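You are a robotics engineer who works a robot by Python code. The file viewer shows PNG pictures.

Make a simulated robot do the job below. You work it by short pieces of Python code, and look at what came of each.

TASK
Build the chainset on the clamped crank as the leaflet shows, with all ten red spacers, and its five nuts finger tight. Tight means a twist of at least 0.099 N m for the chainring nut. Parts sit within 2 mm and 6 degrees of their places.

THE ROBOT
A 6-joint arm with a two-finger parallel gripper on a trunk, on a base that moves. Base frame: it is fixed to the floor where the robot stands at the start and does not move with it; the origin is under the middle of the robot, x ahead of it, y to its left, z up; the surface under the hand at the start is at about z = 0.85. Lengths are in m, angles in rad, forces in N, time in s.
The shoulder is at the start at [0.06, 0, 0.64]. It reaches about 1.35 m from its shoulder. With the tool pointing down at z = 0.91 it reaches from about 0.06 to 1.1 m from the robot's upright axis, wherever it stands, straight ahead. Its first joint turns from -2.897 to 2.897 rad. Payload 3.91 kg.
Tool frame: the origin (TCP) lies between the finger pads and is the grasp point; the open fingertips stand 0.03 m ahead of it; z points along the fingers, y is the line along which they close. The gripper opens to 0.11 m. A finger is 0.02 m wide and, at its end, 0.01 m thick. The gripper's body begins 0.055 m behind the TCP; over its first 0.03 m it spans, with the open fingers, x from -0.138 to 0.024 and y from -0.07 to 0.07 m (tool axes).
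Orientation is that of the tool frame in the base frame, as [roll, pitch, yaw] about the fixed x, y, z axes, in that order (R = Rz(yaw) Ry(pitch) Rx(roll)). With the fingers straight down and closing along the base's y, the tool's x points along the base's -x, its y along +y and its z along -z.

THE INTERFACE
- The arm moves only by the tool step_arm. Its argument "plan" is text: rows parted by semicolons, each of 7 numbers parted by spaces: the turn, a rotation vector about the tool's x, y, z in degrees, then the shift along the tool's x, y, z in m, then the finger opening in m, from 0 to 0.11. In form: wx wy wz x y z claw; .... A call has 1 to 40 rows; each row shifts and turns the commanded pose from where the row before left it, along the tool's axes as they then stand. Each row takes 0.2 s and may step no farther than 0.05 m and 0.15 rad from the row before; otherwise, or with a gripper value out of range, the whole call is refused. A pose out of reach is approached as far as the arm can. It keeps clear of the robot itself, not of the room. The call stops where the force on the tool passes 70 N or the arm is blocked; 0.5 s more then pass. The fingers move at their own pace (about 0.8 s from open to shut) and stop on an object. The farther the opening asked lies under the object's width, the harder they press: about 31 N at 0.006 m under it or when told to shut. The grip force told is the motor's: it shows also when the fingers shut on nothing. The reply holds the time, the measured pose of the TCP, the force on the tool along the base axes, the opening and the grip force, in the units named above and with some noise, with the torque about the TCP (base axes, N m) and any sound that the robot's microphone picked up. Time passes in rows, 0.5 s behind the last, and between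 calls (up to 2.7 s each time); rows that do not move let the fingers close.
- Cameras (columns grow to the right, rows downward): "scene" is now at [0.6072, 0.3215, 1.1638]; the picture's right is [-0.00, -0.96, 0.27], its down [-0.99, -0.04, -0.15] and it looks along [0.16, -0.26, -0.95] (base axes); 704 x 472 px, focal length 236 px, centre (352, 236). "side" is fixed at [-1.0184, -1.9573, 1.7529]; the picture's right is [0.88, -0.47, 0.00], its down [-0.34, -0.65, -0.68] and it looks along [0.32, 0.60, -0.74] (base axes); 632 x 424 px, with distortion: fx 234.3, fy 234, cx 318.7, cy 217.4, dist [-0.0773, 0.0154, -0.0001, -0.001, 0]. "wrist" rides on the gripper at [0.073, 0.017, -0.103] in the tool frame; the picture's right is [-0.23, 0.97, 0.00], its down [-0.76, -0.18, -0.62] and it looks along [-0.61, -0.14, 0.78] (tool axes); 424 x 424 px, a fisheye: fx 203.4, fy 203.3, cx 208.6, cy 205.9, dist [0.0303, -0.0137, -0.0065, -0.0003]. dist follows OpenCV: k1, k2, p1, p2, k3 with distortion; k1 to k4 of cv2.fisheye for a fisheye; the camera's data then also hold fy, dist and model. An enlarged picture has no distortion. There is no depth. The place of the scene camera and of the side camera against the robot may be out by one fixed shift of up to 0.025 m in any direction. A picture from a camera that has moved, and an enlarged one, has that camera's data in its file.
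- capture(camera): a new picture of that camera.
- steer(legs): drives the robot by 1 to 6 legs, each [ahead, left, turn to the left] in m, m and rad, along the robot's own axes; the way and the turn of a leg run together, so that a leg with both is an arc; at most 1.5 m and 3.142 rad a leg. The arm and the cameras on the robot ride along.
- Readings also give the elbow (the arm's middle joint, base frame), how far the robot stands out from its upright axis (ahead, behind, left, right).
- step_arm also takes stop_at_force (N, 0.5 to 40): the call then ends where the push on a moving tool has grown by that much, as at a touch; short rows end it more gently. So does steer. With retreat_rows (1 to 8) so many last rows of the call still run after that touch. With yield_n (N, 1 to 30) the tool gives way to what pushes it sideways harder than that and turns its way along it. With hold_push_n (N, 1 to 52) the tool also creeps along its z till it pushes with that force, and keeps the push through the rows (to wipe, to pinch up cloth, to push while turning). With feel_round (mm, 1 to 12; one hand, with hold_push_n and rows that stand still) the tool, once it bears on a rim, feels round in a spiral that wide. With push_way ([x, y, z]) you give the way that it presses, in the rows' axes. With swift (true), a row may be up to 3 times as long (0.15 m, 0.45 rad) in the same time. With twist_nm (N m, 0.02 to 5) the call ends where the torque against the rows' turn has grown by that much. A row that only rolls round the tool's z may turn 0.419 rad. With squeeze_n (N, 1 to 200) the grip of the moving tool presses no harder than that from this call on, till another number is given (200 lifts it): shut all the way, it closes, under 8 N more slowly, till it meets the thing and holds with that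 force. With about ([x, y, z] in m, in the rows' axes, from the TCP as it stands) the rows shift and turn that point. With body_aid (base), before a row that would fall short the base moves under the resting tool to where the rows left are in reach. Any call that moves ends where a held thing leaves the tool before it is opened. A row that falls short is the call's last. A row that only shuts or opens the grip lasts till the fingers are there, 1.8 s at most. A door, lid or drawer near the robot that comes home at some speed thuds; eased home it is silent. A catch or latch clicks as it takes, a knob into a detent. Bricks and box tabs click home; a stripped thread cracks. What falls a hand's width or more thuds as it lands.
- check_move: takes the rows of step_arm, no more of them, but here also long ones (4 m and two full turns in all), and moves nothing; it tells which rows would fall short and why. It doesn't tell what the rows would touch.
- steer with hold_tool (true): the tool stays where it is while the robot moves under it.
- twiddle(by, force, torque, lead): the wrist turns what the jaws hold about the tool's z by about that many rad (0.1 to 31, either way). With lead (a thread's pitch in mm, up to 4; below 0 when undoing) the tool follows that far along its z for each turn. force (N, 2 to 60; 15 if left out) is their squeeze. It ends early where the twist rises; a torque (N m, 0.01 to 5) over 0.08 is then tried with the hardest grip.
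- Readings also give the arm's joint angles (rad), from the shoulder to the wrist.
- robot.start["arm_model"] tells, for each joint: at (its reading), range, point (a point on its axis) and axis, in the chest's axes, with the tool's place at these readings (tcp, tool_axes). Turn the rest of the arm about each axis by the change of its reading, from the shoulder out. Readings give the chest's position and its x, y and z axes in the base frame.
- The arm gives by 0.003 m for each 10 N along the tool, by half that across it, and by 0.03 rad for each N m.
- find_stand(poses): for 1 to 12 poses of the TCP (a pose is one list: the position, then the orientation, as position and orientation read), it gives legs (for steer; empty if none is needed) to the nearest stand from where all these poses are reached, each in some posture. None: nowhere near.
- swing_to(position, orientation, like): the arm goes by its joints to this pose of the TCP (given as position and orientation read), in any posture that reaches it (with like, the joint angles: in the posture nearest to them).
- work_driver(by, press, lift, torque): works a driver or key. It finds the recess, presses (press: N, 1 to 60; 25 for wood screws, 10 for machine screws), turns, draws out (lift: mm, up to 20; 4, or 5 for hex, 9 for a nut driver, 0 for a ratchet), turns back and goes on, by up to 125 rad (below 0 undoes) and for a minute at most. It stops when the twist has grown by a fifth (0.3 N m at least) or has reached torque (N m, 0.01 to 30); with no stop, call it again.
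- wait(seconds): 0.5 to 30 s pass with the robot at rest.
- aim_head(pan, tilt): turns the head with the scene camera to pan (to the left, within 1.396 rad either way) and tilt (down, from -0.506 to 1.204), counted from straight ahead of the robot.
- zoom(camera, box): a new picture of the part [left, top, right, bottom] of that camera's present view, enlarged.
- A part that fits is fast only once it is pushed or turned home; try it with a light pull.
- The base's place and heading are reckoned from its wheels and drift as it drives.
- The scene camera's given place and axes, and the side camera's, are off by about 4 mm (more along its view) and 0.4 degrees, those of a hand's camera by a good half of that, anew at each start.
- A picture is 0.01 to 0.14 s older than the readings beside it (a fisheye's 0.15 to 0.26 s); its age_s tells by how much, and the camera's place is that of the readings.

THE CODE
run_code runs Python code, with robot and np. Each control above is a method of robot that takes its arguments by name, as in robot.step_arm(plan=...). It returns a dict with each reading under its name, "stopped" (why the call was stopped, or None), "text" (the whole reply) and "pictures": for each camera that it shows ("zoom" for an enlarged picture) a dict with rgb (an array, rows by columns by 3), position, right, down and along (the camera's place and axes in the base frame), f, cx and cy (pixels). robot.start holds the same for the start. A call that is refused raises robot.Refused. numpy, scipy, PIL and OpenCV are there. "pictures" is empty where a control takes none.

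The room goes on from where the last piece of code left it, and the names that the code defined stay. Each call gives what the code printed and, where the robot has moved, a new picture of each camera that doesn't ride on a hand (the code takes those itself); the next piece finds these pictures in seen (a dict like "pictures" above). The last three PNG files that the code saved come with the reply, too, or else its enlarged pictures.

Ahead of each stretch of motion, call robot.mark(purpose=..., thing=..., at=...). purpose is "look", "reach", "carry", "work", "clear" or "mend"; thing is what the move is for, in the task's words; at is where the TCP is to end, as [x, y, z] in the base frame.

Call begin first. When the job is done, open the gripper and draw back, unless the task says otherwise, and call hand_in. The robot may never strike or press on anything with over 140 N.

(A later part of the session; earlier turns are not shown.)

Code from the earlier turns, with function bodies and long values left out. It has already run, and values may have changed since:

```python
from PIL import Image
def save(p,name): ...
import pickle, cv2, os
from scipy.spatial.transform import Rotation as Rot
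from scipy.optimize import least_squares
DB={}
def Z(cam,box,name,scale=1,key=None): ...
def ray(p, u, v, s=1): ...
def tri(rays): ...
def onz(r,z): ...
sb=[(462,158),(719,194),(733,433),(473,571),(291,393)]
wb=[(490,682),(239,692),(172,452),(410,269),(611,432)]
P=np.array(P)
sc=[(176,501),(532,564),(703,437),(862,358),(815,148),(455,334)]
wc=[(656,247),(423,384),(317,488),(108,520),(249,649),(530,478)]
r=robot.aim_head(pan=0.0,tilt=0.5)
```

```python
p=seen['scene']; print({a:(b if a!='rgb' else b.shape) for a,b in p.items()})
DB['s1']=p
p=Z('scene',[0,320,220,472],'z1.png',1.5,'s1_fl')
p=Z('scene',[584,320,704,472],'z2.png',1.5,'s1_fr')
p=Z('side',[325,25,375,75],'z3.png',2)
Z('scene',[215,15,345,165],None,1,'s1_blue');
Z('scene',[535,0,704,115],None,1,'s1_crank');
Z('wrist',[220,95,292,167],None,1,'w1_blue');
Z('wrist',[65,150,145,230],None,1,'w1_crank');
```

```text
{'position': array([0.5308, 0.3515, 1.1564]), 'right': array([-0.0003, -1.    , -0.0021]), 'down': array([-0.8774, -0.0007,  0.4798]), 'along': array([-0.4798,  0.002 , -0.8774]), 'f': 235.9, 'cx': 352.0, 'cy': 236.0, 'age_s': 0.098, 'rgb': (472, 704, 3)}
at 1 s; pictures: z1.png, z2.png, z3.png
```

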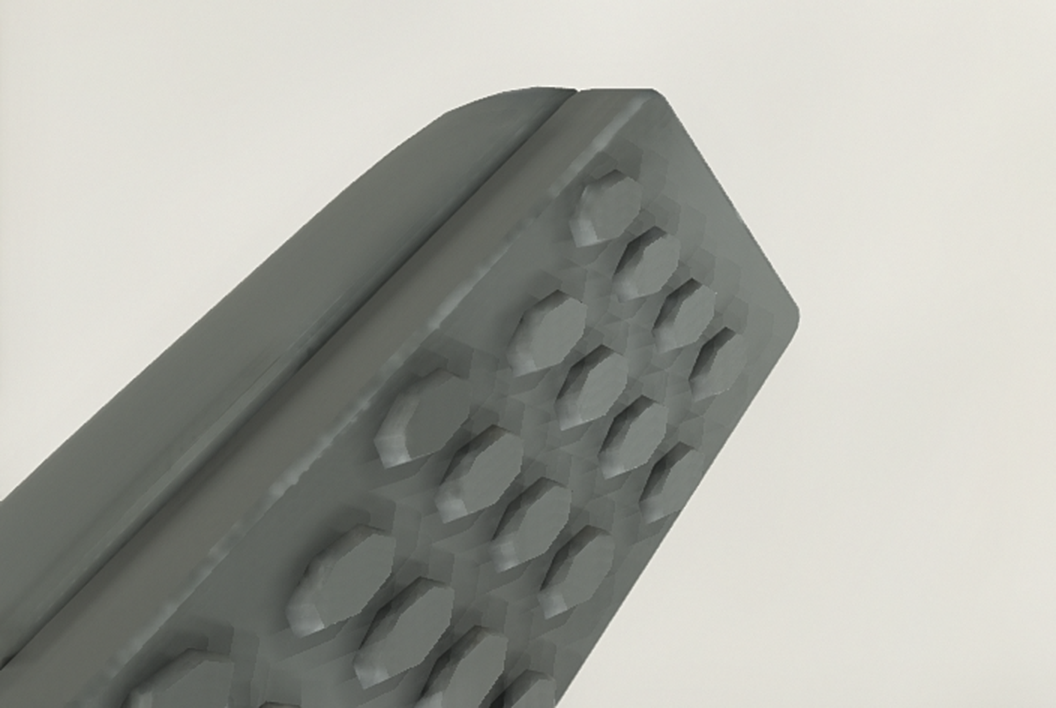

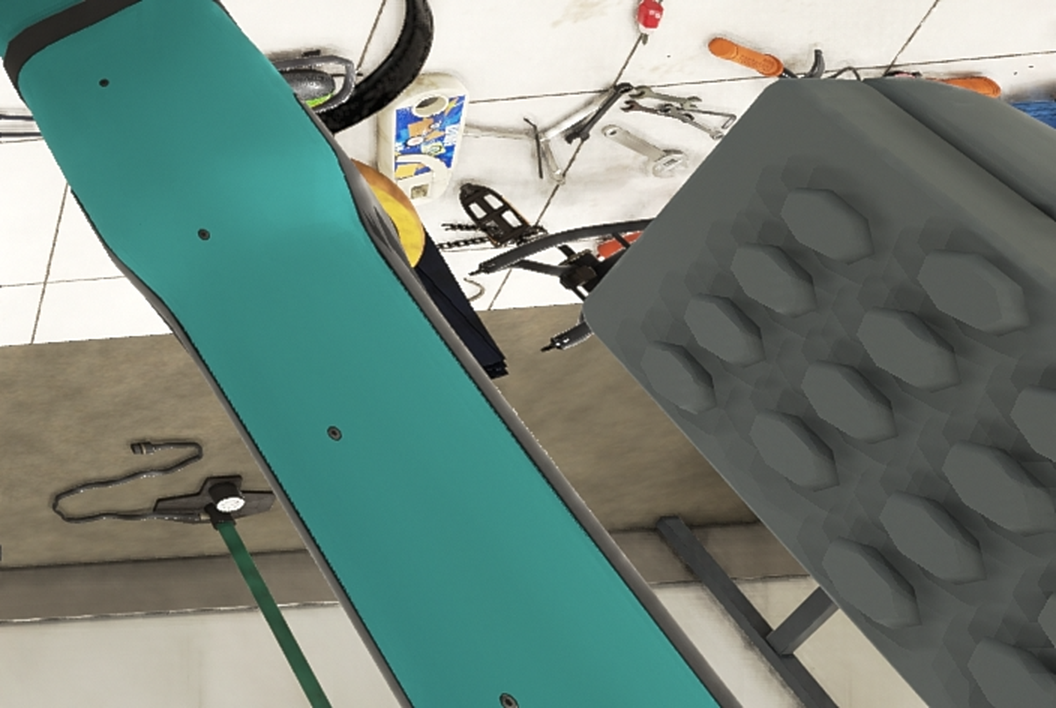

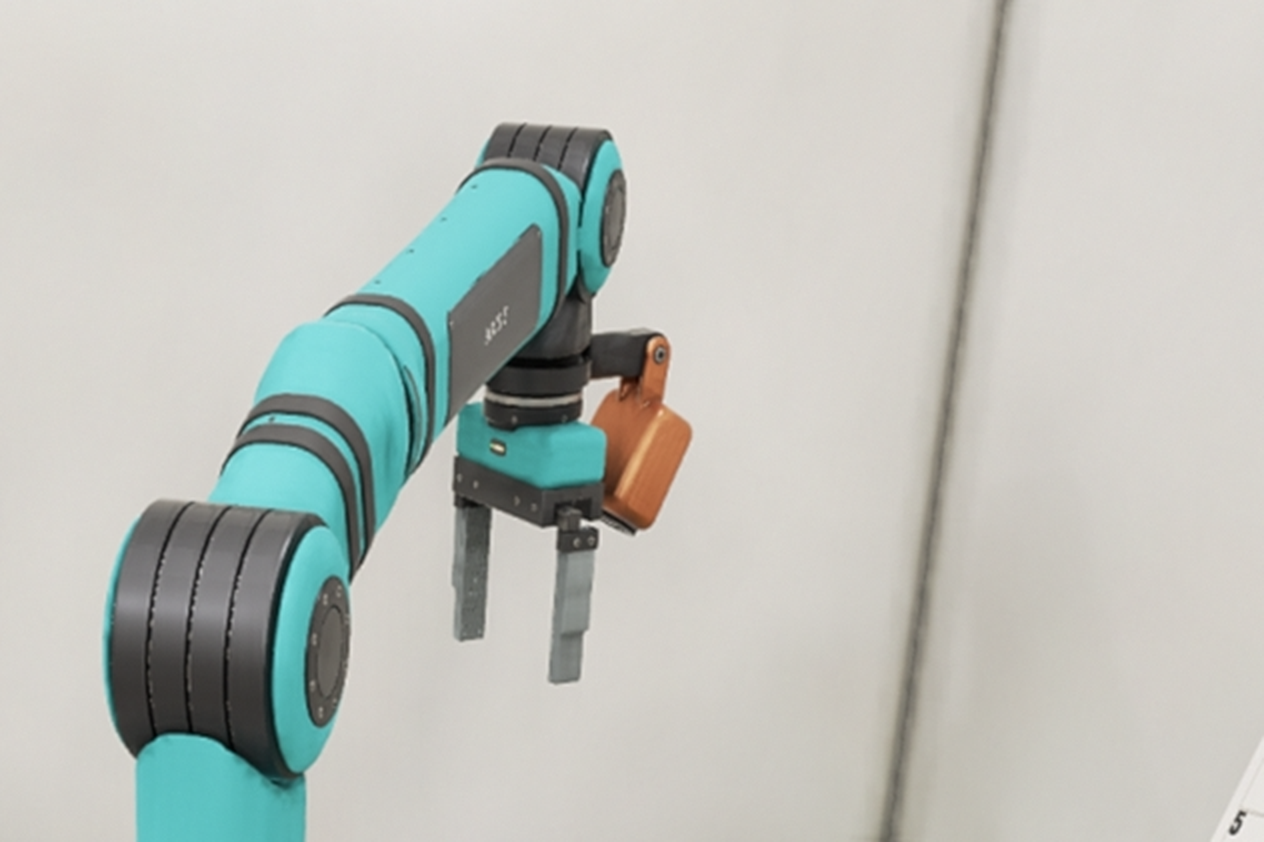

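```python
for k in ['w0_blue','w1_blue']: print(k,DB[k]['position'],DB[k]['right'],DB[k]['down'],DB[k]['along'])
from scipy.ndimage import map_coordinates, gaussian_filter
def Rrep(p):
    R=np.stack([p['right'],p['down'],p['along']],1); U,_,Vt=np.linalg.svd(R); return U@Vt
CAL={'scene':np.zeros(9),'wrist':np.zeros(9)}  # dtheta(cam), dp(cam), shift(base)
def cam_pose(p,cal=None):
    c=(cal or CAL)[p['cam']]; R=Rrep(p)
    return R@Rot.from_rotvec(c[:3]).as_matrix(), np.array(p['position'])+R@c[3:6]+c[6:9]
PP=0.5  # pixel centre convention: index + PP
def proj(p,X,cal=None):
    R,o=cam_pose(p,cal); Y=(np.atleast_2d(X)-o)@R
    return np.stack([p['cx']+p['f']*Y[:,0]/Y[:,2]-PP,p['cy']+p.get('fy',p['f'])*Y[:,1]/Y[:,2]-PP],1)
def camdir(p,uv):
    uv=np.atleast_2d(uv).astype(float)
    d=np.stack([(uv[:,0]+PP-p['cx'])/p['f'],(uv[:,1]+PP-p['cy'])/p.get('fy',p['f']),np.ones(len(uv))],1)
    return d/np.linalg.norm(d,axis=1,keepdims=True)
def backz(p,uv,z,cal=None):
    R,o=cam_pose(p,cal); d=camdir(p,uv)@R.T
    return o+d*((z-o[2])/d[:,2])[:,None]
def unsc(uv,s): return (np.array(uv,float)+0.5)/s-0.5
def ray(p,u,v,s=1):
    R,o=cam_pose(p); return o,R@camdir(p,unsc((u,v),s))[0]
def circ(C,r,n=72,a0=0,a1=2*np.pi):
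    a=np.linspace(a0,a1,n,endpoint=False); return np.array(C)+r*np.stack([np.cos(a),np.sin(a),0*a],1)
def find_edges(p,uv,nrm,search,sig=0.8,sign=0,chan=None):
    if '_f' not in p or p.get('_sig')!=sig: p['_f']=gaussian_filter(p['rgb'].astype(float),(sig,sig,0)); p['_sig']=sig
    im=p['_f']; t=np.arange(-search,search+0.01,0.25)
    Q=uv[:,None,:]+t[None,:,None]*nrm[:,None,:]
    prof=np.stack([map_coordinates(im[...,c],[Q[...,1],Q[...,0]],order=1,mode='nearest') for c in range(3)],-1)
    g=np.zeros_like(prof); g[:,2:-2]=prof[:,4:]-prof[:,:-4]
    if chan is not None: m=g@np.array(chan,float); m=np.abs(m) if sign==0 else sign*m
    elif sign==0: m=np.linalg.norm(g,axis=-1)
    else: m=sign*g.mean(-1)
    i=np.argmax(m,1); out=[];st=[]
    for k in range(len(uv)):
        lo=max(i[k]-4,0);hi=min(i[k]+5,len(t)); w=np.clip(m[k,lo:hi]-0.6*m[k,i[k]],0,None)
        tt=(w*t[lo:hi]).sum()/max(w.sum(),1e-9); out.append(uv[k]+tt*nrm[k]); st.append(m[k,i[k]] if 2<i[k]<len(t)-3 else 0)
    out=np.array(out);st=np.array(st);H,W=im.shape[:2]
    st[(out[:,0]<2)|(out[:,1]<2)|(out[:,0]>W-3)|(out[:,1]>H-3)]=0
    return out,st
def fit_circle(p,C,r,search=(6,3,2),n=72,minst=6,arc=(0,2*np.pi),fixr=False,sign=0,chan=None):
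    C=np.array(C,float)
    for s in search:
        uv=proj(p,circ(C,r,n,*arc)); uv2=proj(p,circ(C,r*1.001,n,*arc)); uv3=proj(p,circ(C,r,n,arc[0]+1e-3,arc[1]+1e-3))
        tg=uv3-uv; nr=np.stack([tg[:,1],-tg[:,0]],1); nr/=np.linalg.norm(nr,axis=1,keepdims=True); nr*=np.sign(((uv2-uv)*nr).sum(1))[:,None]
        sc=np.abs(((uv2-uv)*nr).sum(1))/(0.001*r)
        e,st=find_edges(p,uv,nr,s,sign=sign,chan=chan); ok=st>minst
        if ok.sum()<6: return None
        X=backz(p,e[ok],C[2])
        f=lambda q:(np.linalg.norm(X[:,:2]-q[:2],axis=1)-(r if fixr else q[2]))*sc[ok]
        o=least_squares(f,[C[0],C[1],r],loss='cauchy',f_scale=0.4,x_scale=1e-3)
        C[:2]=o.x[:2]; r=r if fixr else o.x[2]
    return dict(C=C,r=r,uv=proj(p,C)[0],e=e[ok],res=float(np.median(np.abs(o.fun))),inl=float((np.abs(o.fun)<0.8).sum()/n))
def show(p,name,curves=(),pts=(),s=1.5,col=(255,0,255)):
    im=cv2.resize(p['rgb'],None,fx=s,fy=s,interpolation=cv2.INTER_CUBIC).copy()
    for c in curves:
        q=((np.asarray(c)+0.5)*s-0.5)
        if np.abs(q).max()<1e4: cv2.polylines(im,[np.round(q*16).astype(np.int32)],len(q)>2,col,1,cv2.LINE_AA,4)
    for q in pts:
        q=(np.asarray(q)+0.5)*s-0.5
        if np.abs(q).max()<1e4: cv2.circle(im,(int(round(q[0]*16)),int(round(q[1]*16))),24,(0,255,0),-1,cv2.LINE_AA,4)
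    if name: Image.fromarray(im).save(name)
    return im
OBS=[]  # (point name, picture key, uv)
def addc(name,key,uv0,z,r,**kw):
    p=DB[key]; C=backz(p,uv0,z)[0]; f=fit_circle(p,C,r,**kw)
    print(name,key,f['C'],round(f['r'],5),round(f['res'],2),round(f['inl'],2)); OBS.append((name,key,f['uv'])); return f
ims=[]
for key,pts,s in [('s0_blue',sb,1.5),('w0_blue',wb,2),('w1_blue',wb,2)]:
    fs=[addc('b%d'%i,key,unsc(q,s),0.882,0.0042) for i,q in enumerate(pts)]
    if key!='w1_blue': show(DB[key],key+'.png',[proj(DB[key],circ(f['C'],f['r'])) for f in fs])
show(DB['s1_blue'],'s1b.png')
```

```text
w0_blue [0.4071 0.3681 1.2431] [0.2263 0.9741 0.0028] [ 0.761  -0.1786  0.6238] [ 0.608  -0.139  -0.7817]
w1_blue [0.4073 0.3684 1.2428] [0.2263 0.9741 0.0017] [ 0.7616 -0.178   0.6232] [ 0.6073 -0.1399 -0.7821]
b0 s0_blue [0.5813 0.4402 0.882 ] 0.00423 0.08 1.0
b1 s0_blue [0.572  0.3894 0.882 ] 0.00423 0.09 1.0
b2 s0_blue [0.5206 0.3826 0.882 ] 0.00424 0.07 1.0
b3 s0_blue [0.4981 0.4293 0.882 ] 0.00425 0.06 1.0
b4 s0_blue [0.5357 0.4649 0.882 ] 0.00425 0.07 1.0
b0 w0_blue [0.5822 0.4463 0.882 ] 0.004 0.05 1.0
b1 w0_blue [0.573  0.3976 0.882 ] 0.00397 0.06 1.0
b2 w0_blue [0.5238 0.3911 0.882 ] 0.00401 0.09 1.0
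b3 w0_blue [0.5025 0.4359 0.882 ] 0.00401 0.08 1.0
b4 w0_blue [0.5386 0.47   0.882 ] 0.00401 0.08 1.0
b0 w1_blue [0.5821 0.4464 0.882 ] 0.00399 0.08 1.0
b1 w1_blue [0.573  0.3976 0.882 ] 0.00397 0.06 1.0
b2 w1_blue [0.5238 0.3912 0.882 ] 0.004 0.09 1.0
b3 w1_blue [0.5024 0.4359 0.882 ] 0.004 0.07 1.0
b4 w1_blue [0.5385 0.4701 0.882 ] 0.00401 0.07 1.0
at 1 s; pictures: s0_blue.png, w0_blue.png, s1b.png
```

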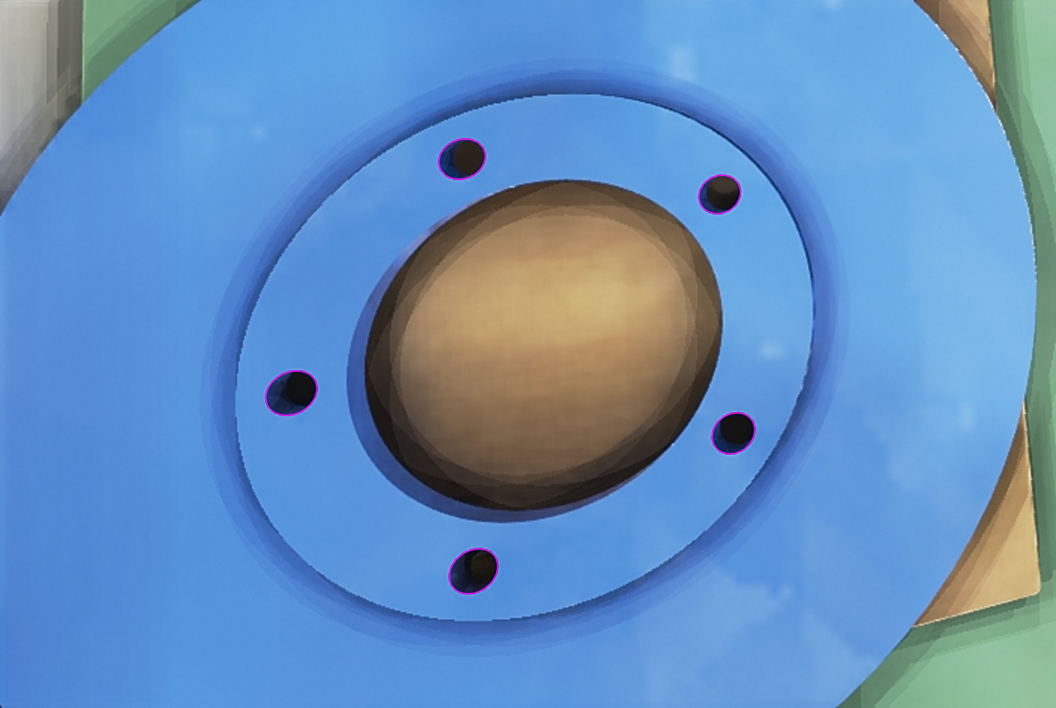

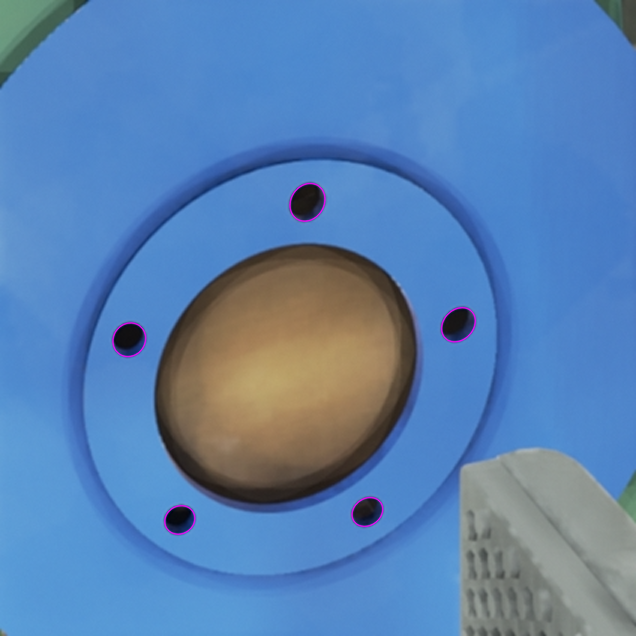

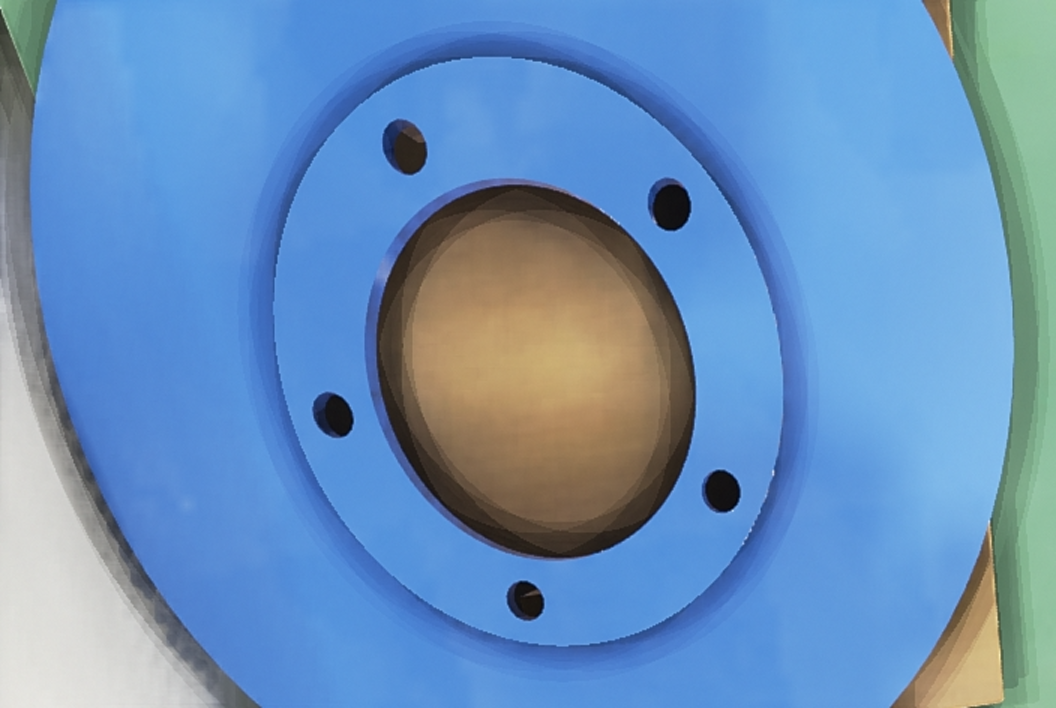

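```python
for i,q in enumerate([(405,147),(669,204),(721,491),(525,600),(333,415)]): addc('b%d'%i,'s1_blue',unsc(q,1.5),0.882,0.0042)
p=Z('wrist',[100,155,160,215],'z1.png',2,'w1_fr')
p=Z('wrist',[262,128,322,188],'z2.png',2,'w1_fl')
im=show(DB['s1_crank'],'z3.png')
```

```text
b0 s1_blue [0.58   0.4425 0.882 ] 0.00425 0.07 1.0
b1 s1_blue [0.5709 0.3916 0.882 ] 0.00424 0.08 0.9
b2 s1_blue [0.5196 0.3845 0.882 ] 0.00418 0.08 0.94
b3 s1_blue [0.497  0.4312 0.882 ] 0.00423 0.06 1.0
b4 s1_blue [0.5344 0.467  0.882 ] 0.00422 0.07 1.0
at 1 s; pictures: z1.png, z2.png, z3.png
```

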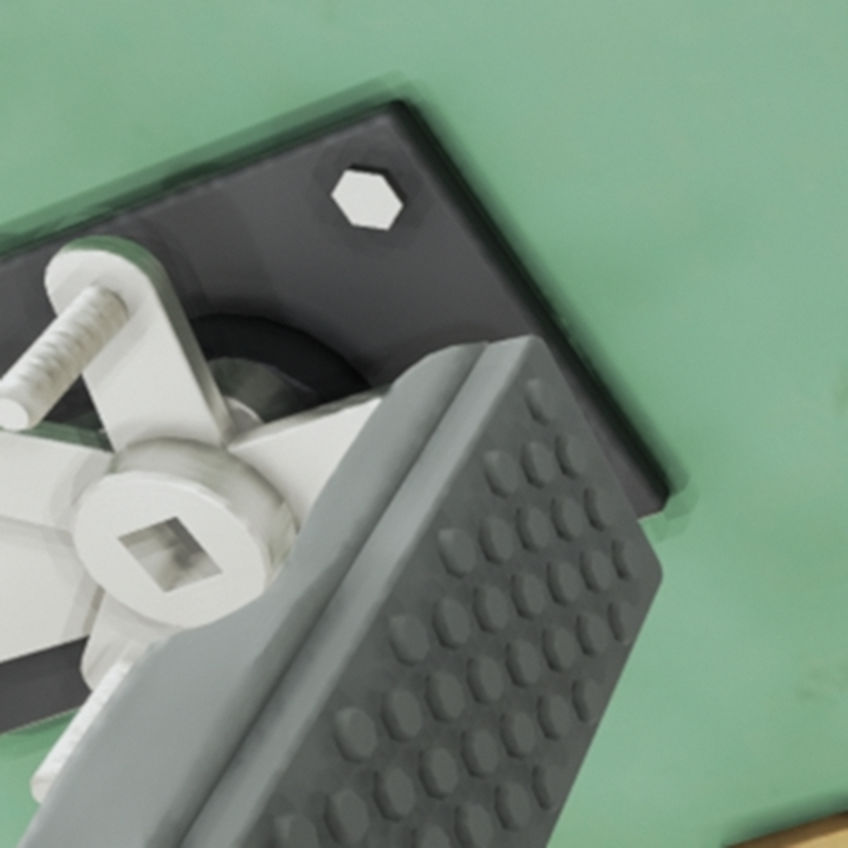

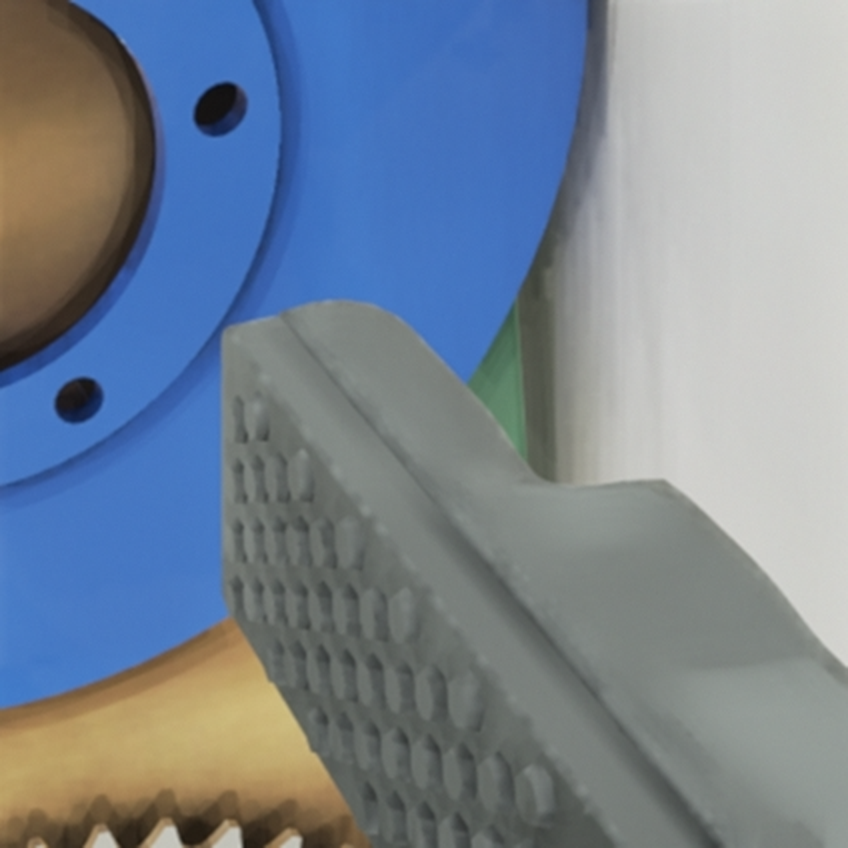

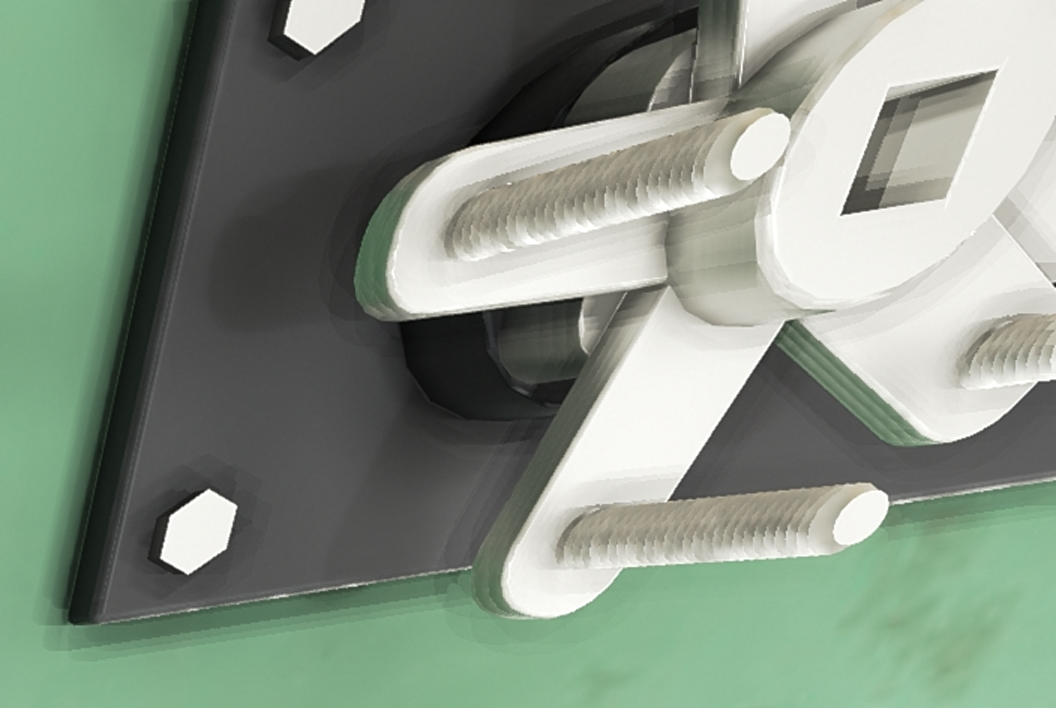

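```python
def addp(name,key,uv,s): OBS.append((name,key,unsc(uv,s)))
names=['pb0','t3','t2','cb0','cb1','hub']
for n,a,b in zip(names,sc,wc): addp(n,'s0_crank',a,1.5); addp(n,'w0_crank',b,2)
addp('pb0','s1_crank',(198,531),1.5); addp('t3','s1_crank',(860,515),1.5); addp('t4','s1_crank',(760,146),1.5); addp('t4','s0_crank',(363,372),1.5)
addp('pb0','w1_fr',(367,199),2)
# tool pose from the wrist camera's stated pose
def rpyR(o): return Rot.from_euler('xyz',o).as_matrix()
TW=[]
def note_tool(rd,p):
    Rt=rpyR(rd['orientation']); t=np.array(rd['position'])
    TW.append((Rt.T@Rrep(p),Rt.T@(p['position']-t)))
note_tool(robot.start,DB['w0']); note_tool(r,DB['w1_blue'])
def TWmean(): return Rot.from_matrix([a for a,b in TW]).mean().as_matrix(), np.mean([b for a,b in TW],0)
print([b for a,b in TW])
def tool_from_wrist(p):
    Rw,tw=TWmean(); Rt=Rrep(p)@Rw.T; return Rt,p['position']-Rt@tw
T1=tool_from_wrist(DB['w1_blue']); print(T1)
FO=[('w1_fr',(537,334),2,1,-1),('w1_fr',(665,574),2,-1,-1),('w1_fl',(222,327),2,1,1),('w1_fl',(222,603),2,-1,1),
    ('s1_fl',(660,88),1.5,-1,1),('s1_fl',(803,315),1.5,1,1),('s1_fr',(777,77),1.5,-1,-1),('s1_fr',(580,313),1.5,1,-1)]
def BA(verbose=True,manual=('pb','t','cb','hub')):
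    nm=sorted({o[0] for o in OBS if sum(q[0]==o[0] for q in OBS)>1})
    X0=np.array([tri([ray(DB[k],*uv) for n,k,uv in OBS if n==a])[0] for a in nm])
    def unpack(x): return {'scene':x[:9],'wrist':np.r_[x[9:15],0,0,0]},x[15:18],x[18:].reshape(-1,3)
    def res(x,detail=False):
        cal,fg,X=unpack(x); out=[];det=[]
        for n,k,uv in OBS:
            if n in nm:
                e=proj(DB[k],X[nm.index(n)],cal)[0]-uv; out+=list(e/(0.8 if n.startswith(manual) else 0.3)); det.append((n,k,e))
        for k,uv,s,sx,sy in FO:
            Xf=T1[1]+T1[0]@np.array([sx*(0.01+fg[0]),sy*(0.055+fg[1]),0.03+fg[2]])
            e=proj(DB[k],Xf,cal)[0]-unsc(uv,s); out+=list(e/2.5); det.append(('f',k,e))
        out+=list(x[:3]/0.007)+list(x[3:6]/0.004)+list(x[6:9]/0.015)+list(x[9:12]/0.004)+list(x[12:15]/0.002)+list(fg/0.0005)
        zb=np.array([X[i][2] for i,a in enumerate(nm) if a[0]=='b']); out+=list((zb-zb.mean())/0.0001)
        return det if detail else np.array(out)
    o=least_squares(res,np.r_[CAL['scene'],CAL['wrist'][:6],0,0,0,X0.ravel()],x_scale=1e-3,loss='soft_l1')
    cal,fg,X=unpack(o.x); sd=np.sqrt(np.diag(np.linalg.inv(o.jac.T@o.jac)))
    if verbose:
        print(cal,fg,'\nsd',sd[:18])
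        for d in res(o.x,True): print(d[0],d[1],np.round(d[2],1),end='; ')
        print()
        for a,x in zip(nm,X): print(a,x)
    return cal,dict(zip(nm,X))
cal,PT=BA()
CAL.update(cal)
R,o=cam_pose(DB['s1_blue']); print('scene in tool',T1[0].T@(o-T1[1]))
P=np.array([PT['b%d'%i] for i in range(5)]);print(P.mean(0),np.linalg.norm(P-P.mean(0),axis=1))
```

```text
[array([ 0.0731,  0.0173, -0.102 ]), array([ 0.0733,  0.0172, -0.102 ])]
(array([[-1.    ,  0.0006, -0.0015],
       [ 0.0006,  1.    ,  0.    ],
       [ 0.0015,  0.    , -1.    ]]), array([0.4804, 0.3511, 1.1407]))
{'scene': array([ 0.0071, -0.0032,  0.0062, -0.0007,  0.0008, -0.0066,  0.0007,  0.0073, -0.0169]), 'wrist': array([ 0.0013, -0.0004, -0.0017,  0.0005,  0.0022, -0.0003,  0.    ,  0.    ,  0.    ])} [-0.0005  0.0001  0.0001] 
sd [0.0023 0.0012 0.0003 0.0037 0.0016 0.0009 0.0017 0.0037 0.0013 0.0024 0.0009 0.0011 0.0003 0.0006 0.0012 0.0001 0.0004 0.0005]
b0 s0_blue [ 0. -0.]; b1 s0_blue [-0.  0.]; b2 s0_blue [0. 0.]; b3 s0_blue [-0.  0.]; b4 s0_blue [ 0. -0.]; b0 w0_blue [ 0.  -0.1]; b1 w0_blue [ 0.  -0.1]; b2 w0_blue [ 0.1 -0.1]; b3 w0_blue [ 0.1 -0. ]; b4 w0_blue [ 0.1 -0.1]; b0 w1_blue [-0.1  0. ]; b1 w1_blue [-0.1  0. ]; b2 w1_blue [-0.1  0.1]; b3 w1_blue [-0.   0.1]; b4 w1_blue [-0.   0.1]; b0 s1_blue [-0.1 -0. ]; b1 s1_blue [ 0.  -0.1]; b2 s1_blue [-0.  -0.1]; b3 s1_blue [0.1 0.1]; b4 s1_blue [0.  0.1]; pb0 s0_crank [0.4 0.1]; pb0 w0_crank [ 0.3 -0. ]; t3 s0_crank [-0.4 -0.4]; t3 w0_crank [-0.1  1.7]; t2 s0_crank [-0.7  0.2]; t2 w0_crank [-1.   3.9]; cb0 s0_crank [ 0.6 -0.2]; cb0 w0_crank [ 0.6 -1.5]; cb1 s0_crank [ 0.2 -0.1]; cb1 w0_crank [ 0.2 -0.4]; hub s0_crank [-0.5  0.1]; hub w0_crank [-0.8  0.8]; pb0 s1_crank [-0.1 -0.2]; t3 s1_crank [0.1 0.6]; t4 s1_crank [-0.2 -0.2]; t4 s0_crank [0.5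 0.1]; pb0 w1_fr [ 0.  -0.3]; f w1_fr [0.9 0.6]; f w1_fr [-0.7 -1.1]; f w1_fl [0.1 1.5]; f w1_fl [ 0.1 -1.7]; f s1_fl [-1.  -2.2]; f s1_fl [1.5 1.2]; f s1_fr [1.  0.7]; f s1_fr [-1.2  0.1]; 
b0 [0.5838 0.4467 0.8817]
b1 [0.5748 0.3977 0.8817]
b2 [0.5254 0.3912 0.8817]
b3 [0.5039 0.4361 0.8817]
b4 [0.5401 0.4704 0.8817]
cb0 [ 0.5824 -0.0267  0.8935]
cb1 [ 0.6331 -0.0194  0.8944]
hub [0.5909 0.1033 0.9056]
pb0 [0.5527 0.1455 0.8645]
t2 [0.5711 0.0668 0.9284]
t3 [0.5495 0.1107 0.9277]
t4 [0.5856 0.1445 0.9273]
scene in tool [-0.0536  0.0083 -0.005 ]
[0.5456 0.4284 0.8817] [0.0424 0.0424 0.0424 0.0424 0.0424]
at 1 s; pictures: none, as the robot has not moved
```

```python
CAL['side']=np.zeros(9)
ps=Z('side',[325,25,375,75],None,2)
def T2W(T,v): return T[1]+np.asarray(v)@T[0].T
uv=proj(ps,T2W(T1,[[0,0.06,0.03],[0,-0.06,0.03]])); off=(unsc([(469,638),(565,682)],2)-uv).mean(0); print(uv*2,off)
pts=[[0,0.06,0.03],[0,-0.06,0.03],[-0.0536,0.0083,-0.005]]
cur=[]
for z in (-0.005,-0.025,-0.045):
    cur.append(proj(ps,T2W(T1,[[-0.05,-0.02,z],[-0.09,-0.02,z],[-0.09,0.03,z],[-0.05,0.03,z]]))+off)
show(ps,'z1.png',cur,proj(ps,T2W(T1,pts))+off,s=2)
# guard dims
pb=DB['s1_blue']; cb=P.mean(0)
for r0 in (0.030,0.052):
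    for k in ('s0_blue','s1_blue','w1_blue'):
        f=fit_circle(DB[k],cb,r0,search=(14,4,2)); print(k,r0,f['C'],f['r'],f['res'],f['inl'])
DB['s0']['cam']='scene';DB['s1']['cam']='scene'
for z in (0.8817,0.878,0.876,0.874):
  for k in ('s0','s1'):
    f=fit_circle(DB[k],[cb[0],cb[1],z],0.1,search=(10,4,2)); print(k,z,f['C'],round(f['r'],4),round(f['res'],2),f['inl'])
```

```text
[[462.0572 628.7967]
 [556.9639 672.5055]] [3.4947 4.4245]
s0_blue 0.03 [0.5456 0.4284 0.8817] 0.03341564935903981 0.06461711403945282 0.9444444444444444
s1_blue 0.03 [0.5454 0.4271 0.8817] 0.032561566643969 0.29255815288504927 0.75
w1_blue 0.03 [0.5442 0.4279 0.8817] 0.03213893261160782 0.3745125136806253 0.6111111111111112
s0_blue 0.052 [0.5456 0.4284 0.8817] 0.05122681365303043 0.11537684209898975 0.9861111111111112
s1_blue 0.052 [0.5456 0.4284 0.8817] 0.05122626216046109 0.1207482773398201 1.0
w1_blue 0.052 [0.5455 0.4284 0.8817] 0.051207822648148 0.06597576255451963 1.0
s0 0.8817 [0.5464 0.4273 0.8817] 0.0976 0.09 1.0
s1 0.8817 [0.5455 0.4276 0.8817] 0.0975 0.07 0.7361111111111112
s0 0.878 [0.5455 0.4286 0.878 ] 0.0989 0.09 1.0
s1 0.878 [0.5457 0.4286 0.878 ] 0.0988 0.07 0.7361111111111112
s0 0.876 [0.5451 0.4293 0.876 ] 0.0996 0.09 1.0
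s1 0.876 [0.5458 0.4291 0.876 ] 0.0996 0.07 0.7361111111111112
s0 0.874 [0.5447 0.43   0.874 ] 0.1003 0.09 1.0
s1 0.874 [0.5459 0.4296 0.874 ] 0.1003 0.07 0.7361111111111112
at 1 s; pictures: z1.png
```

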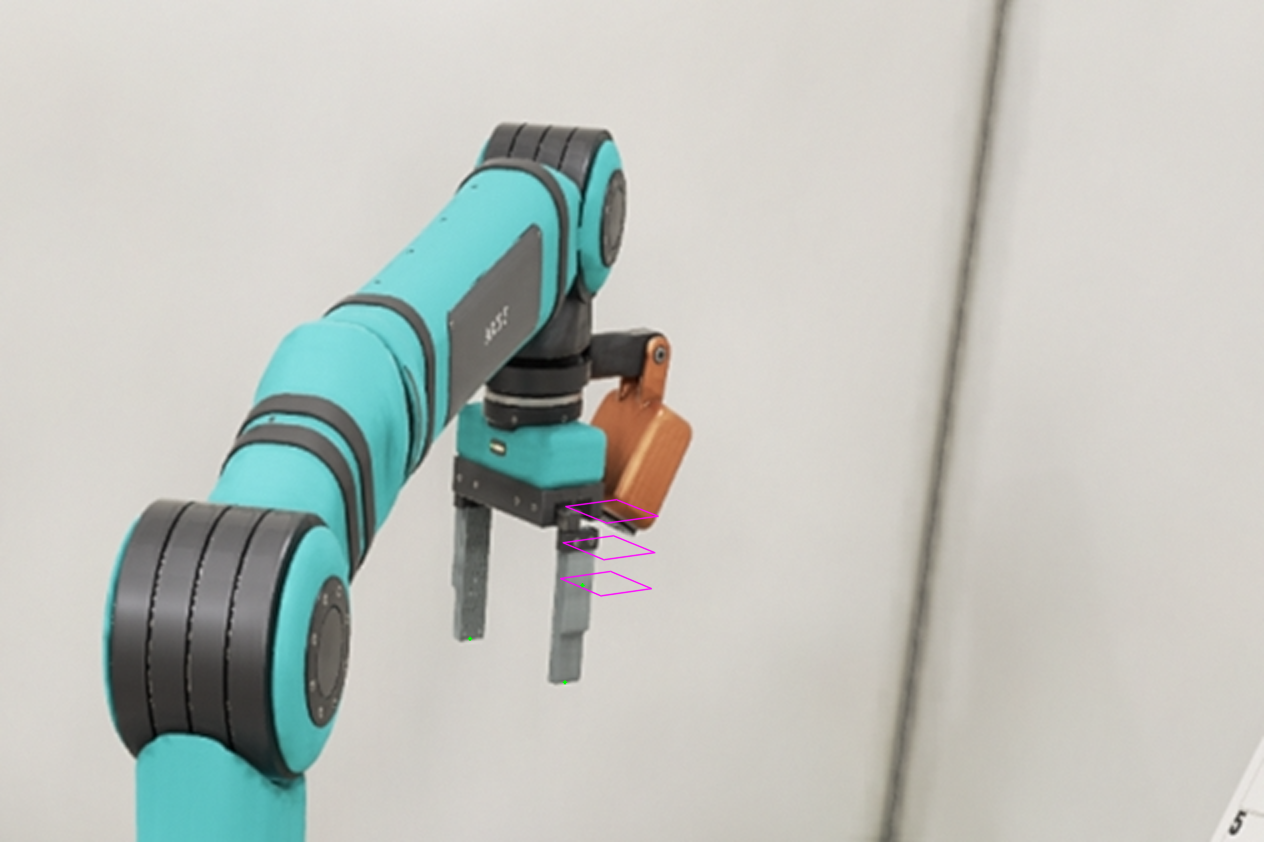

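```python
def Rdown(psi):
    y=np.array([np.cos(psi),np.sin(psi),0]); z=np.array([0,0,-1.]); return np.stack([np.cross(y,z),y,z],1)
ST={'T':T1,'gap':0.11,'rd':r}
LOG=[]
def snap(rd=None,clean=True):
    w=robot.capture(camera='wrist')['pictures']['wrist']; w['cam']='wrist'
    if rd is not None:
        ST['rd']=rd
        if clean: note_tool(rd,w)
    ST['w']=w; ST['T']=tool_from_wrist(w); return ST['T']
def psi_of(R): return np.arctan2(R[1,1],R[0,1])
def state():
    R,t=ST['T']; rd=ST['rd']
    print('t=%.1f'%rd['time'],'TCP',t,'psi %.2f'%np.degrees(psi_of(R)),'zaxis',R[:,2],'gap',rd['finger_gap'],'grip',rd['grip_force'],'F',rd['ft_force'],'M',rd['wrist_torque'],'stop',rd['stopped'])
    for l in rd['text'].split('\n'):
        if not l.startswith(('time','position','orientation','ft_force','wrist_torque','finger_gap','grip_force','joint','elbow','robot x','stands','chest','head pan')): print('   >',l)
def curve(pts,blend):
    pts=[np.array(p,float) for p in pts]; out=[pts[0]]
    for i in range(1,len(pts)-1):
        a,b,c=pts[i-1],pts[i],pts[i+1]; la,lc=np.linalg.norm(b-a),np.linalg.norm(c-b)
        bl=blend[i-1] if np.ndim(blend) else blend
        ra=min(bl,la*(1 if i==1 else .5)*0.999); rc=min(bl,lc*(1 if i==len(pts)-2 else .5)*0.999)
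        p0=b+(a-b)/la*ra; p2=b+(c-b)/lc*rc
        for s in np.linspace(0,1,20): out.append((1-s)**2*p0+2*s*(1-s)*b+s*s*p2)
    out.append(pts[-1]); out=np.array(out)
    L=np.r_[0,np.cumsum(np.linalg.norm(np.diff(out,axis=0),axis=1))]
    return out,L
def make_rows(pts,R1=None,gap=None,n=None,blend=0.03,vmax=0.04,rot=(0,1),gap_at=0.0,T0=None):
    R0,t0=T0 or ST['T']; R1=R0 if R1 is None else R1
    C,L=curve([t0]+list(pts),blend); rv=Rot.from_matrix(R0.T@R1).as_rotvec(); ang=np.linalg.norm(rv)
    g0=ST['gap']; gap=g0 if gap is None else gap
    N=n or max(1,int(np.ceil(np.sqrt(L[-1]/0.003))))
    while True:
        u=np.arange(N+1)/N; a=0.3
        s=np.where(u<a,u*u/(2*a),np.where(u<1-a,u-a/2,1-a-(1-u)**2/(2*a)))/(1-a)
        Ps=np.stack([np.interp(s*L[-1],L,C[:,k]) for k in range(3)],1)
        f=np.clip((s-rot[0])/(rot[1]-rot[0]),0,1)
        if np.diff(s).max()*L[-1]<=vmax and np.diff(f).max()*ang<=0.14: break
        N+=1
    rows=[];Rp=R0
    for i in range(1,N+1):
        Rn=R0@Rot.from_rotvec(rv*f[i]).as_matrix()
        rows.append(np.r_[np.degrees(rv*(f[i]-f[i-1])),Rp.T@(Ps[i]-Ps[i-1]),gap if s[i]>gap_at else g0]); Rp=Rn
    return rows
def fmt(rows): return '; '.join(' '.join('%.4f'%v for v in r[:3])+' '+' '.join('%.5f'%v for v in r[3:]) for r in rows)
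def run(rows,**kw):
    rd=robot.step_arm(plan=fmt(rows),**kw); ST['gap']=float(rows[-1][6]); T0=ST['T']; snap(rd); LOG.append((T0,rows,ST['T'],kw)); state(); return rd
def still(n=1,gap=None): return [np.r_[0,0,0,0,0,0,ST['gap'] if gap is None else gap] for _ in range(n)]
psi=np.radians(-10.4); cb=P.mean(0)
rin=np.sqrt(0.0334**2-0.01**2); rmid=(rin+0.0988)/2
g=cb-rmid*np.array([np.cos(psi),np.sin(psi),0]); g[2]=0.873+0.03
hov=g+[0,0,0.045]; print(g,hov)
rows=make_rows([hov+[0,0,0.05],hov],Rdown(psi),gap=0.080,blend=0.05,rot=(0,0.9))
print(len(rows)); print(robot.check_move(plan=fmt(rows))['text'])
robot.mark(purpose='reach',thing='blue chain guard',at=[float(v) for v in g])
rd=run(rows); print(rd['joint angles'], list(rd['pictures'].keys()))
save(ST['w'],'w.png')
```

```text
[0.4813 0.4402 0.903 ] [0.4813 0.4402 0.948 ]
20
every row is in reach
t=5.0 TCP [0.4791 0.4343 0.9921] psi 0.99 zaxis [ 0.0125  0.062  -0.998 ] gap 0.0799 grip 0.1 F [-0.3, -2.3, 0.8] M [0.45, -0.12, 0.05] stop stopped in row 16: the force on the tool passed its limit at 108 N (the readings are from after the stop); the commanded pose is now the measured one
   > stops so far: 1, the hardest at 108 N
   > stopped in row 16: the force on the tool passed its limit at 108 N (the readings are from after the stop); the commanded pose is now the measured one
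[-0.792, -0.009, 0.0, 1.726, 0.035, 1.368, 2.339] []
at 5 s; hardest force stop 108 N; pictures: scene, side, w.png
```

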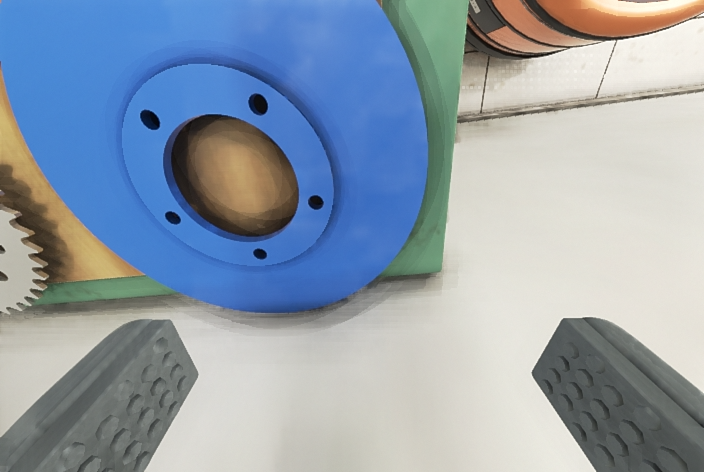

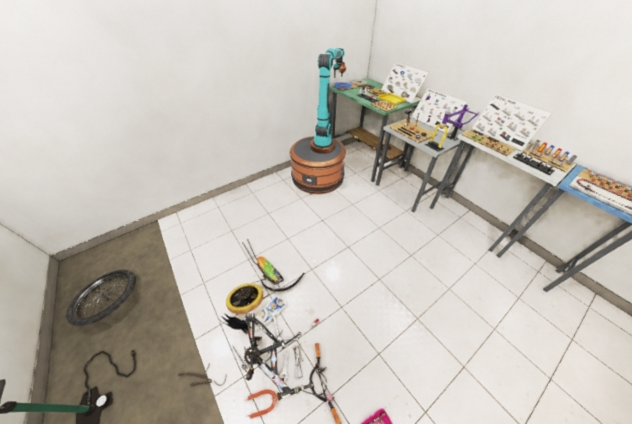

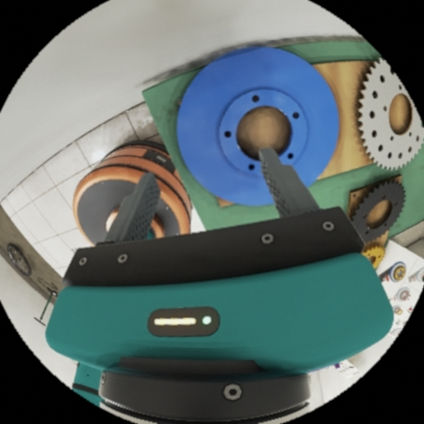

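```python
print(rd['text'])
p=Z('side',[315,42,365,92],'z1.png',2)
DB['s2']=seen['scene']; DB['s2']['cam']='scene'
# table's left edge and wall foot from the start pictures
for uv in [(82,20),(79,120),(76,250)]:
    print(backz(DB['s0'],uv,0.85))
print(backz(DB['s1'],(245,210),0.85), backz(DB['s1'],(163,10),0.85))
# wall foot on the floor (skirting)
for uv in [(331,210),(350,340),(367,400)]: print('floor',backz(DB['s1'],uv,0.0))
p=Z('scene',[380,60,704,300],'z2.png',1.5)
```

```text
time: 5.0
position: [0.4801, 0.4331, 0.9922]
orientation: [3.128, -0.062, 1.59]
ft_force: [-0.3, -2.3, 0.8]
wrist_torque: [0.45, -0.12, 0.05]
finger_gap: 0.0799
grip_force: 0.1
joint angles: [-0.792, -0.009, 0.0, 1.726, 0.035, 1.368, 2.339]
elbow: [0.0887, 0.0306, 1.2332]
joints allow a turn about the tool's z of: [0.524, -5.236]
robot x, y, heading: [-0.0003, 0.0031, -0.0]
stands out: [0.541, 0.305, 0.527, 0.305]
chest position: [0.0607, 0.0021, 0.6391]
chest axes: [[1.0, 0.0003, -0.0023], [-0.0003, 1.0, -0.0012], [0.0023, 0.0012, 1.0]]
head pan, tilt: [0.002, 0.499]
stops so far: 1, the hardest at 108 N
stopped in row 16: the force on the tool passed its limit at 108 N (the readings are from after the stop); the commanded pose is now the measured one
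[[0.8996 0.5715 0.85  ]]
[[0.7743 0.5562 0.85  ]]
[[0.6322 0.5381 0.85  ]]
[[0.4149 0.5042 0.85  ]] [[0.6171 0.5368 0.85  ]]
floor [[0.0696 0.4719 0.    ]]
floor [[-0.9406  0.3833  0.    ]]
floor [[-1.7299  0.2415  0.    ]]
at 5 s; pictures: z1.png, z2.png
```

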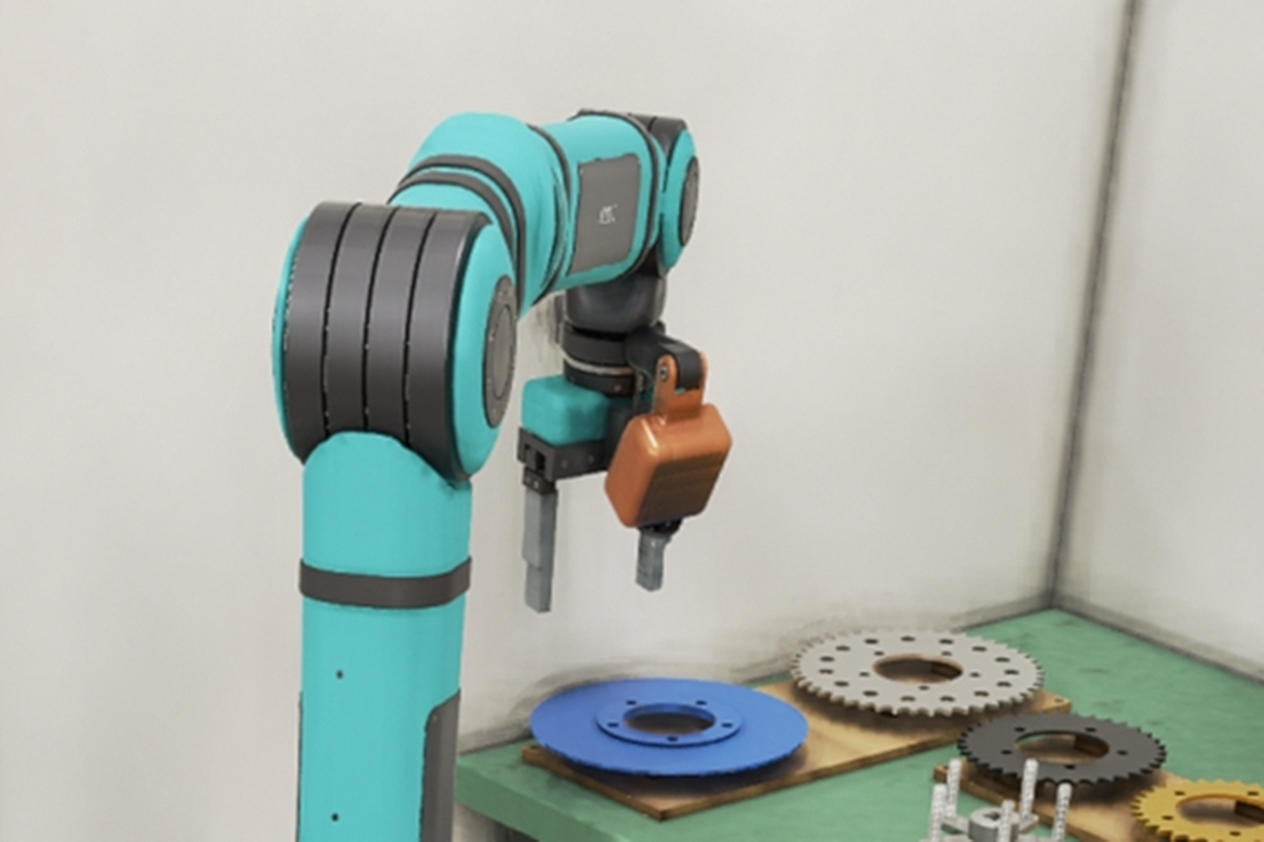

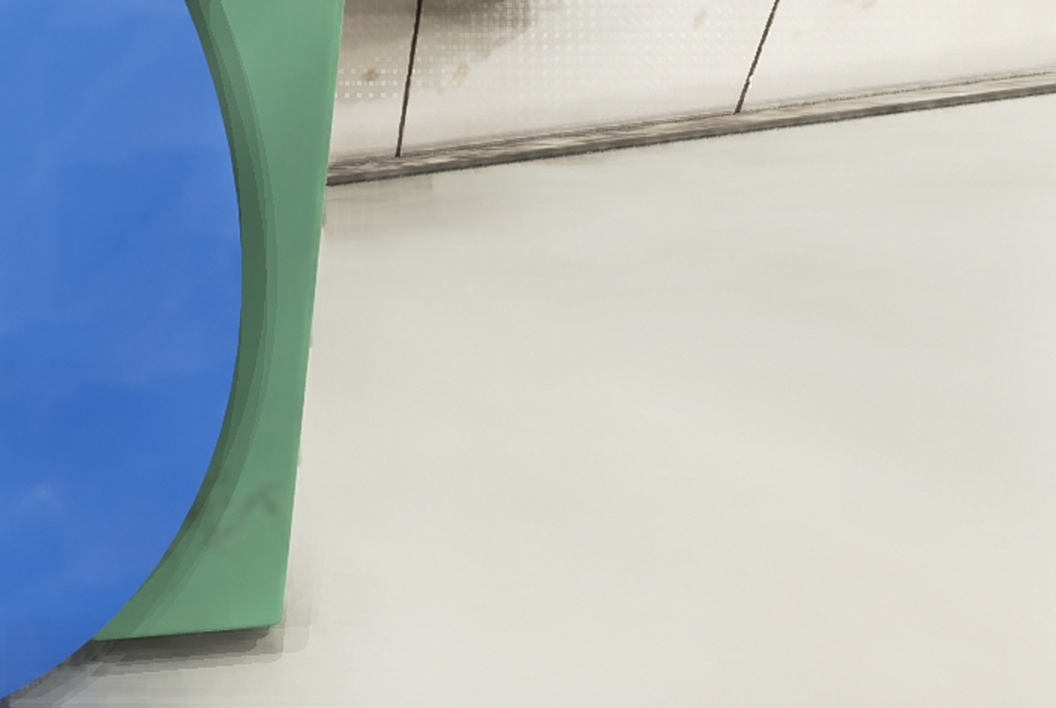

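```python
def Zat(cam,X,half,name=None,key=None,scale=1.5):
    # zoom around 3D point(s)
    full=robot.capture(camera=cam)['pictures'][cam]; full['cam']=cam
    uv=projfull(full,X); lo=uv.min(0)-half; hi=uv.max(0)+half
    H,W=full['rgb'].shape[:2]; lo=np.clip(lo,0,[W-12,H-12]); hi=np.clip(hi,lo+10,[W,H])
    return Z(cam,[lo[0],lo[1],hi[0],hi[1]],name,scale,key)
def projfull(p,X):
    if p.get('model')!='fisheye': return proj(p,X)
    R,o=cam_pose(p); Y=(np.atleast_2d(X)-o)@R; rr=np.hypot(Y[:,0],Y[:,1]); th=np.arctan2(rr,Y[:,2]); k=p['dist']
    td=th*(1+k[0]*th**2+k[1]*th**4+k[2]*th**6+k[3]*th**8)
    return np.stack([p['cx']+p['f']*td*Y[:,0]/rr-PP,p['cy']+p['fy']*td*Y[:,1]/rr-PP],1)
s2=DB['s2']; w=ST['w']
print('scene in wrist frame now',Rrep(w).T@(s2['position']-w['position']),'before',Rrep(DB['w1_blue']).T@(DB['s1']['position']-DB['w1_blue']['position']))
print(Rot.from_matrix((Rrep(w).T@Rrep(s2)).T@(Rrep(DB['w1_blue']).T@Rrep(DB['s1']))).as_rotvec())
Z('scene',[115,55,345,275],None,1,'s2_blue'); Zat('wrist',P,12,None,'w2_blue')
show(DB['s2_blue'],'z1.png',[proj(DB['s2_blue'],circ(x,0.004)) for x in P])
show(DB['w2_blue'],'z2.png',[proj(DB['w2_blue'],circ(x,0.004)) for x in P],s=2);
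```

```text
scene in wrist frame now [0.0125 0.0446 0.1458] before [0.0114 0.0432 0.1449]
[ 0.001  -0.0007  0.0012]
at 5 s; pictures: z1.png, z2.png
```

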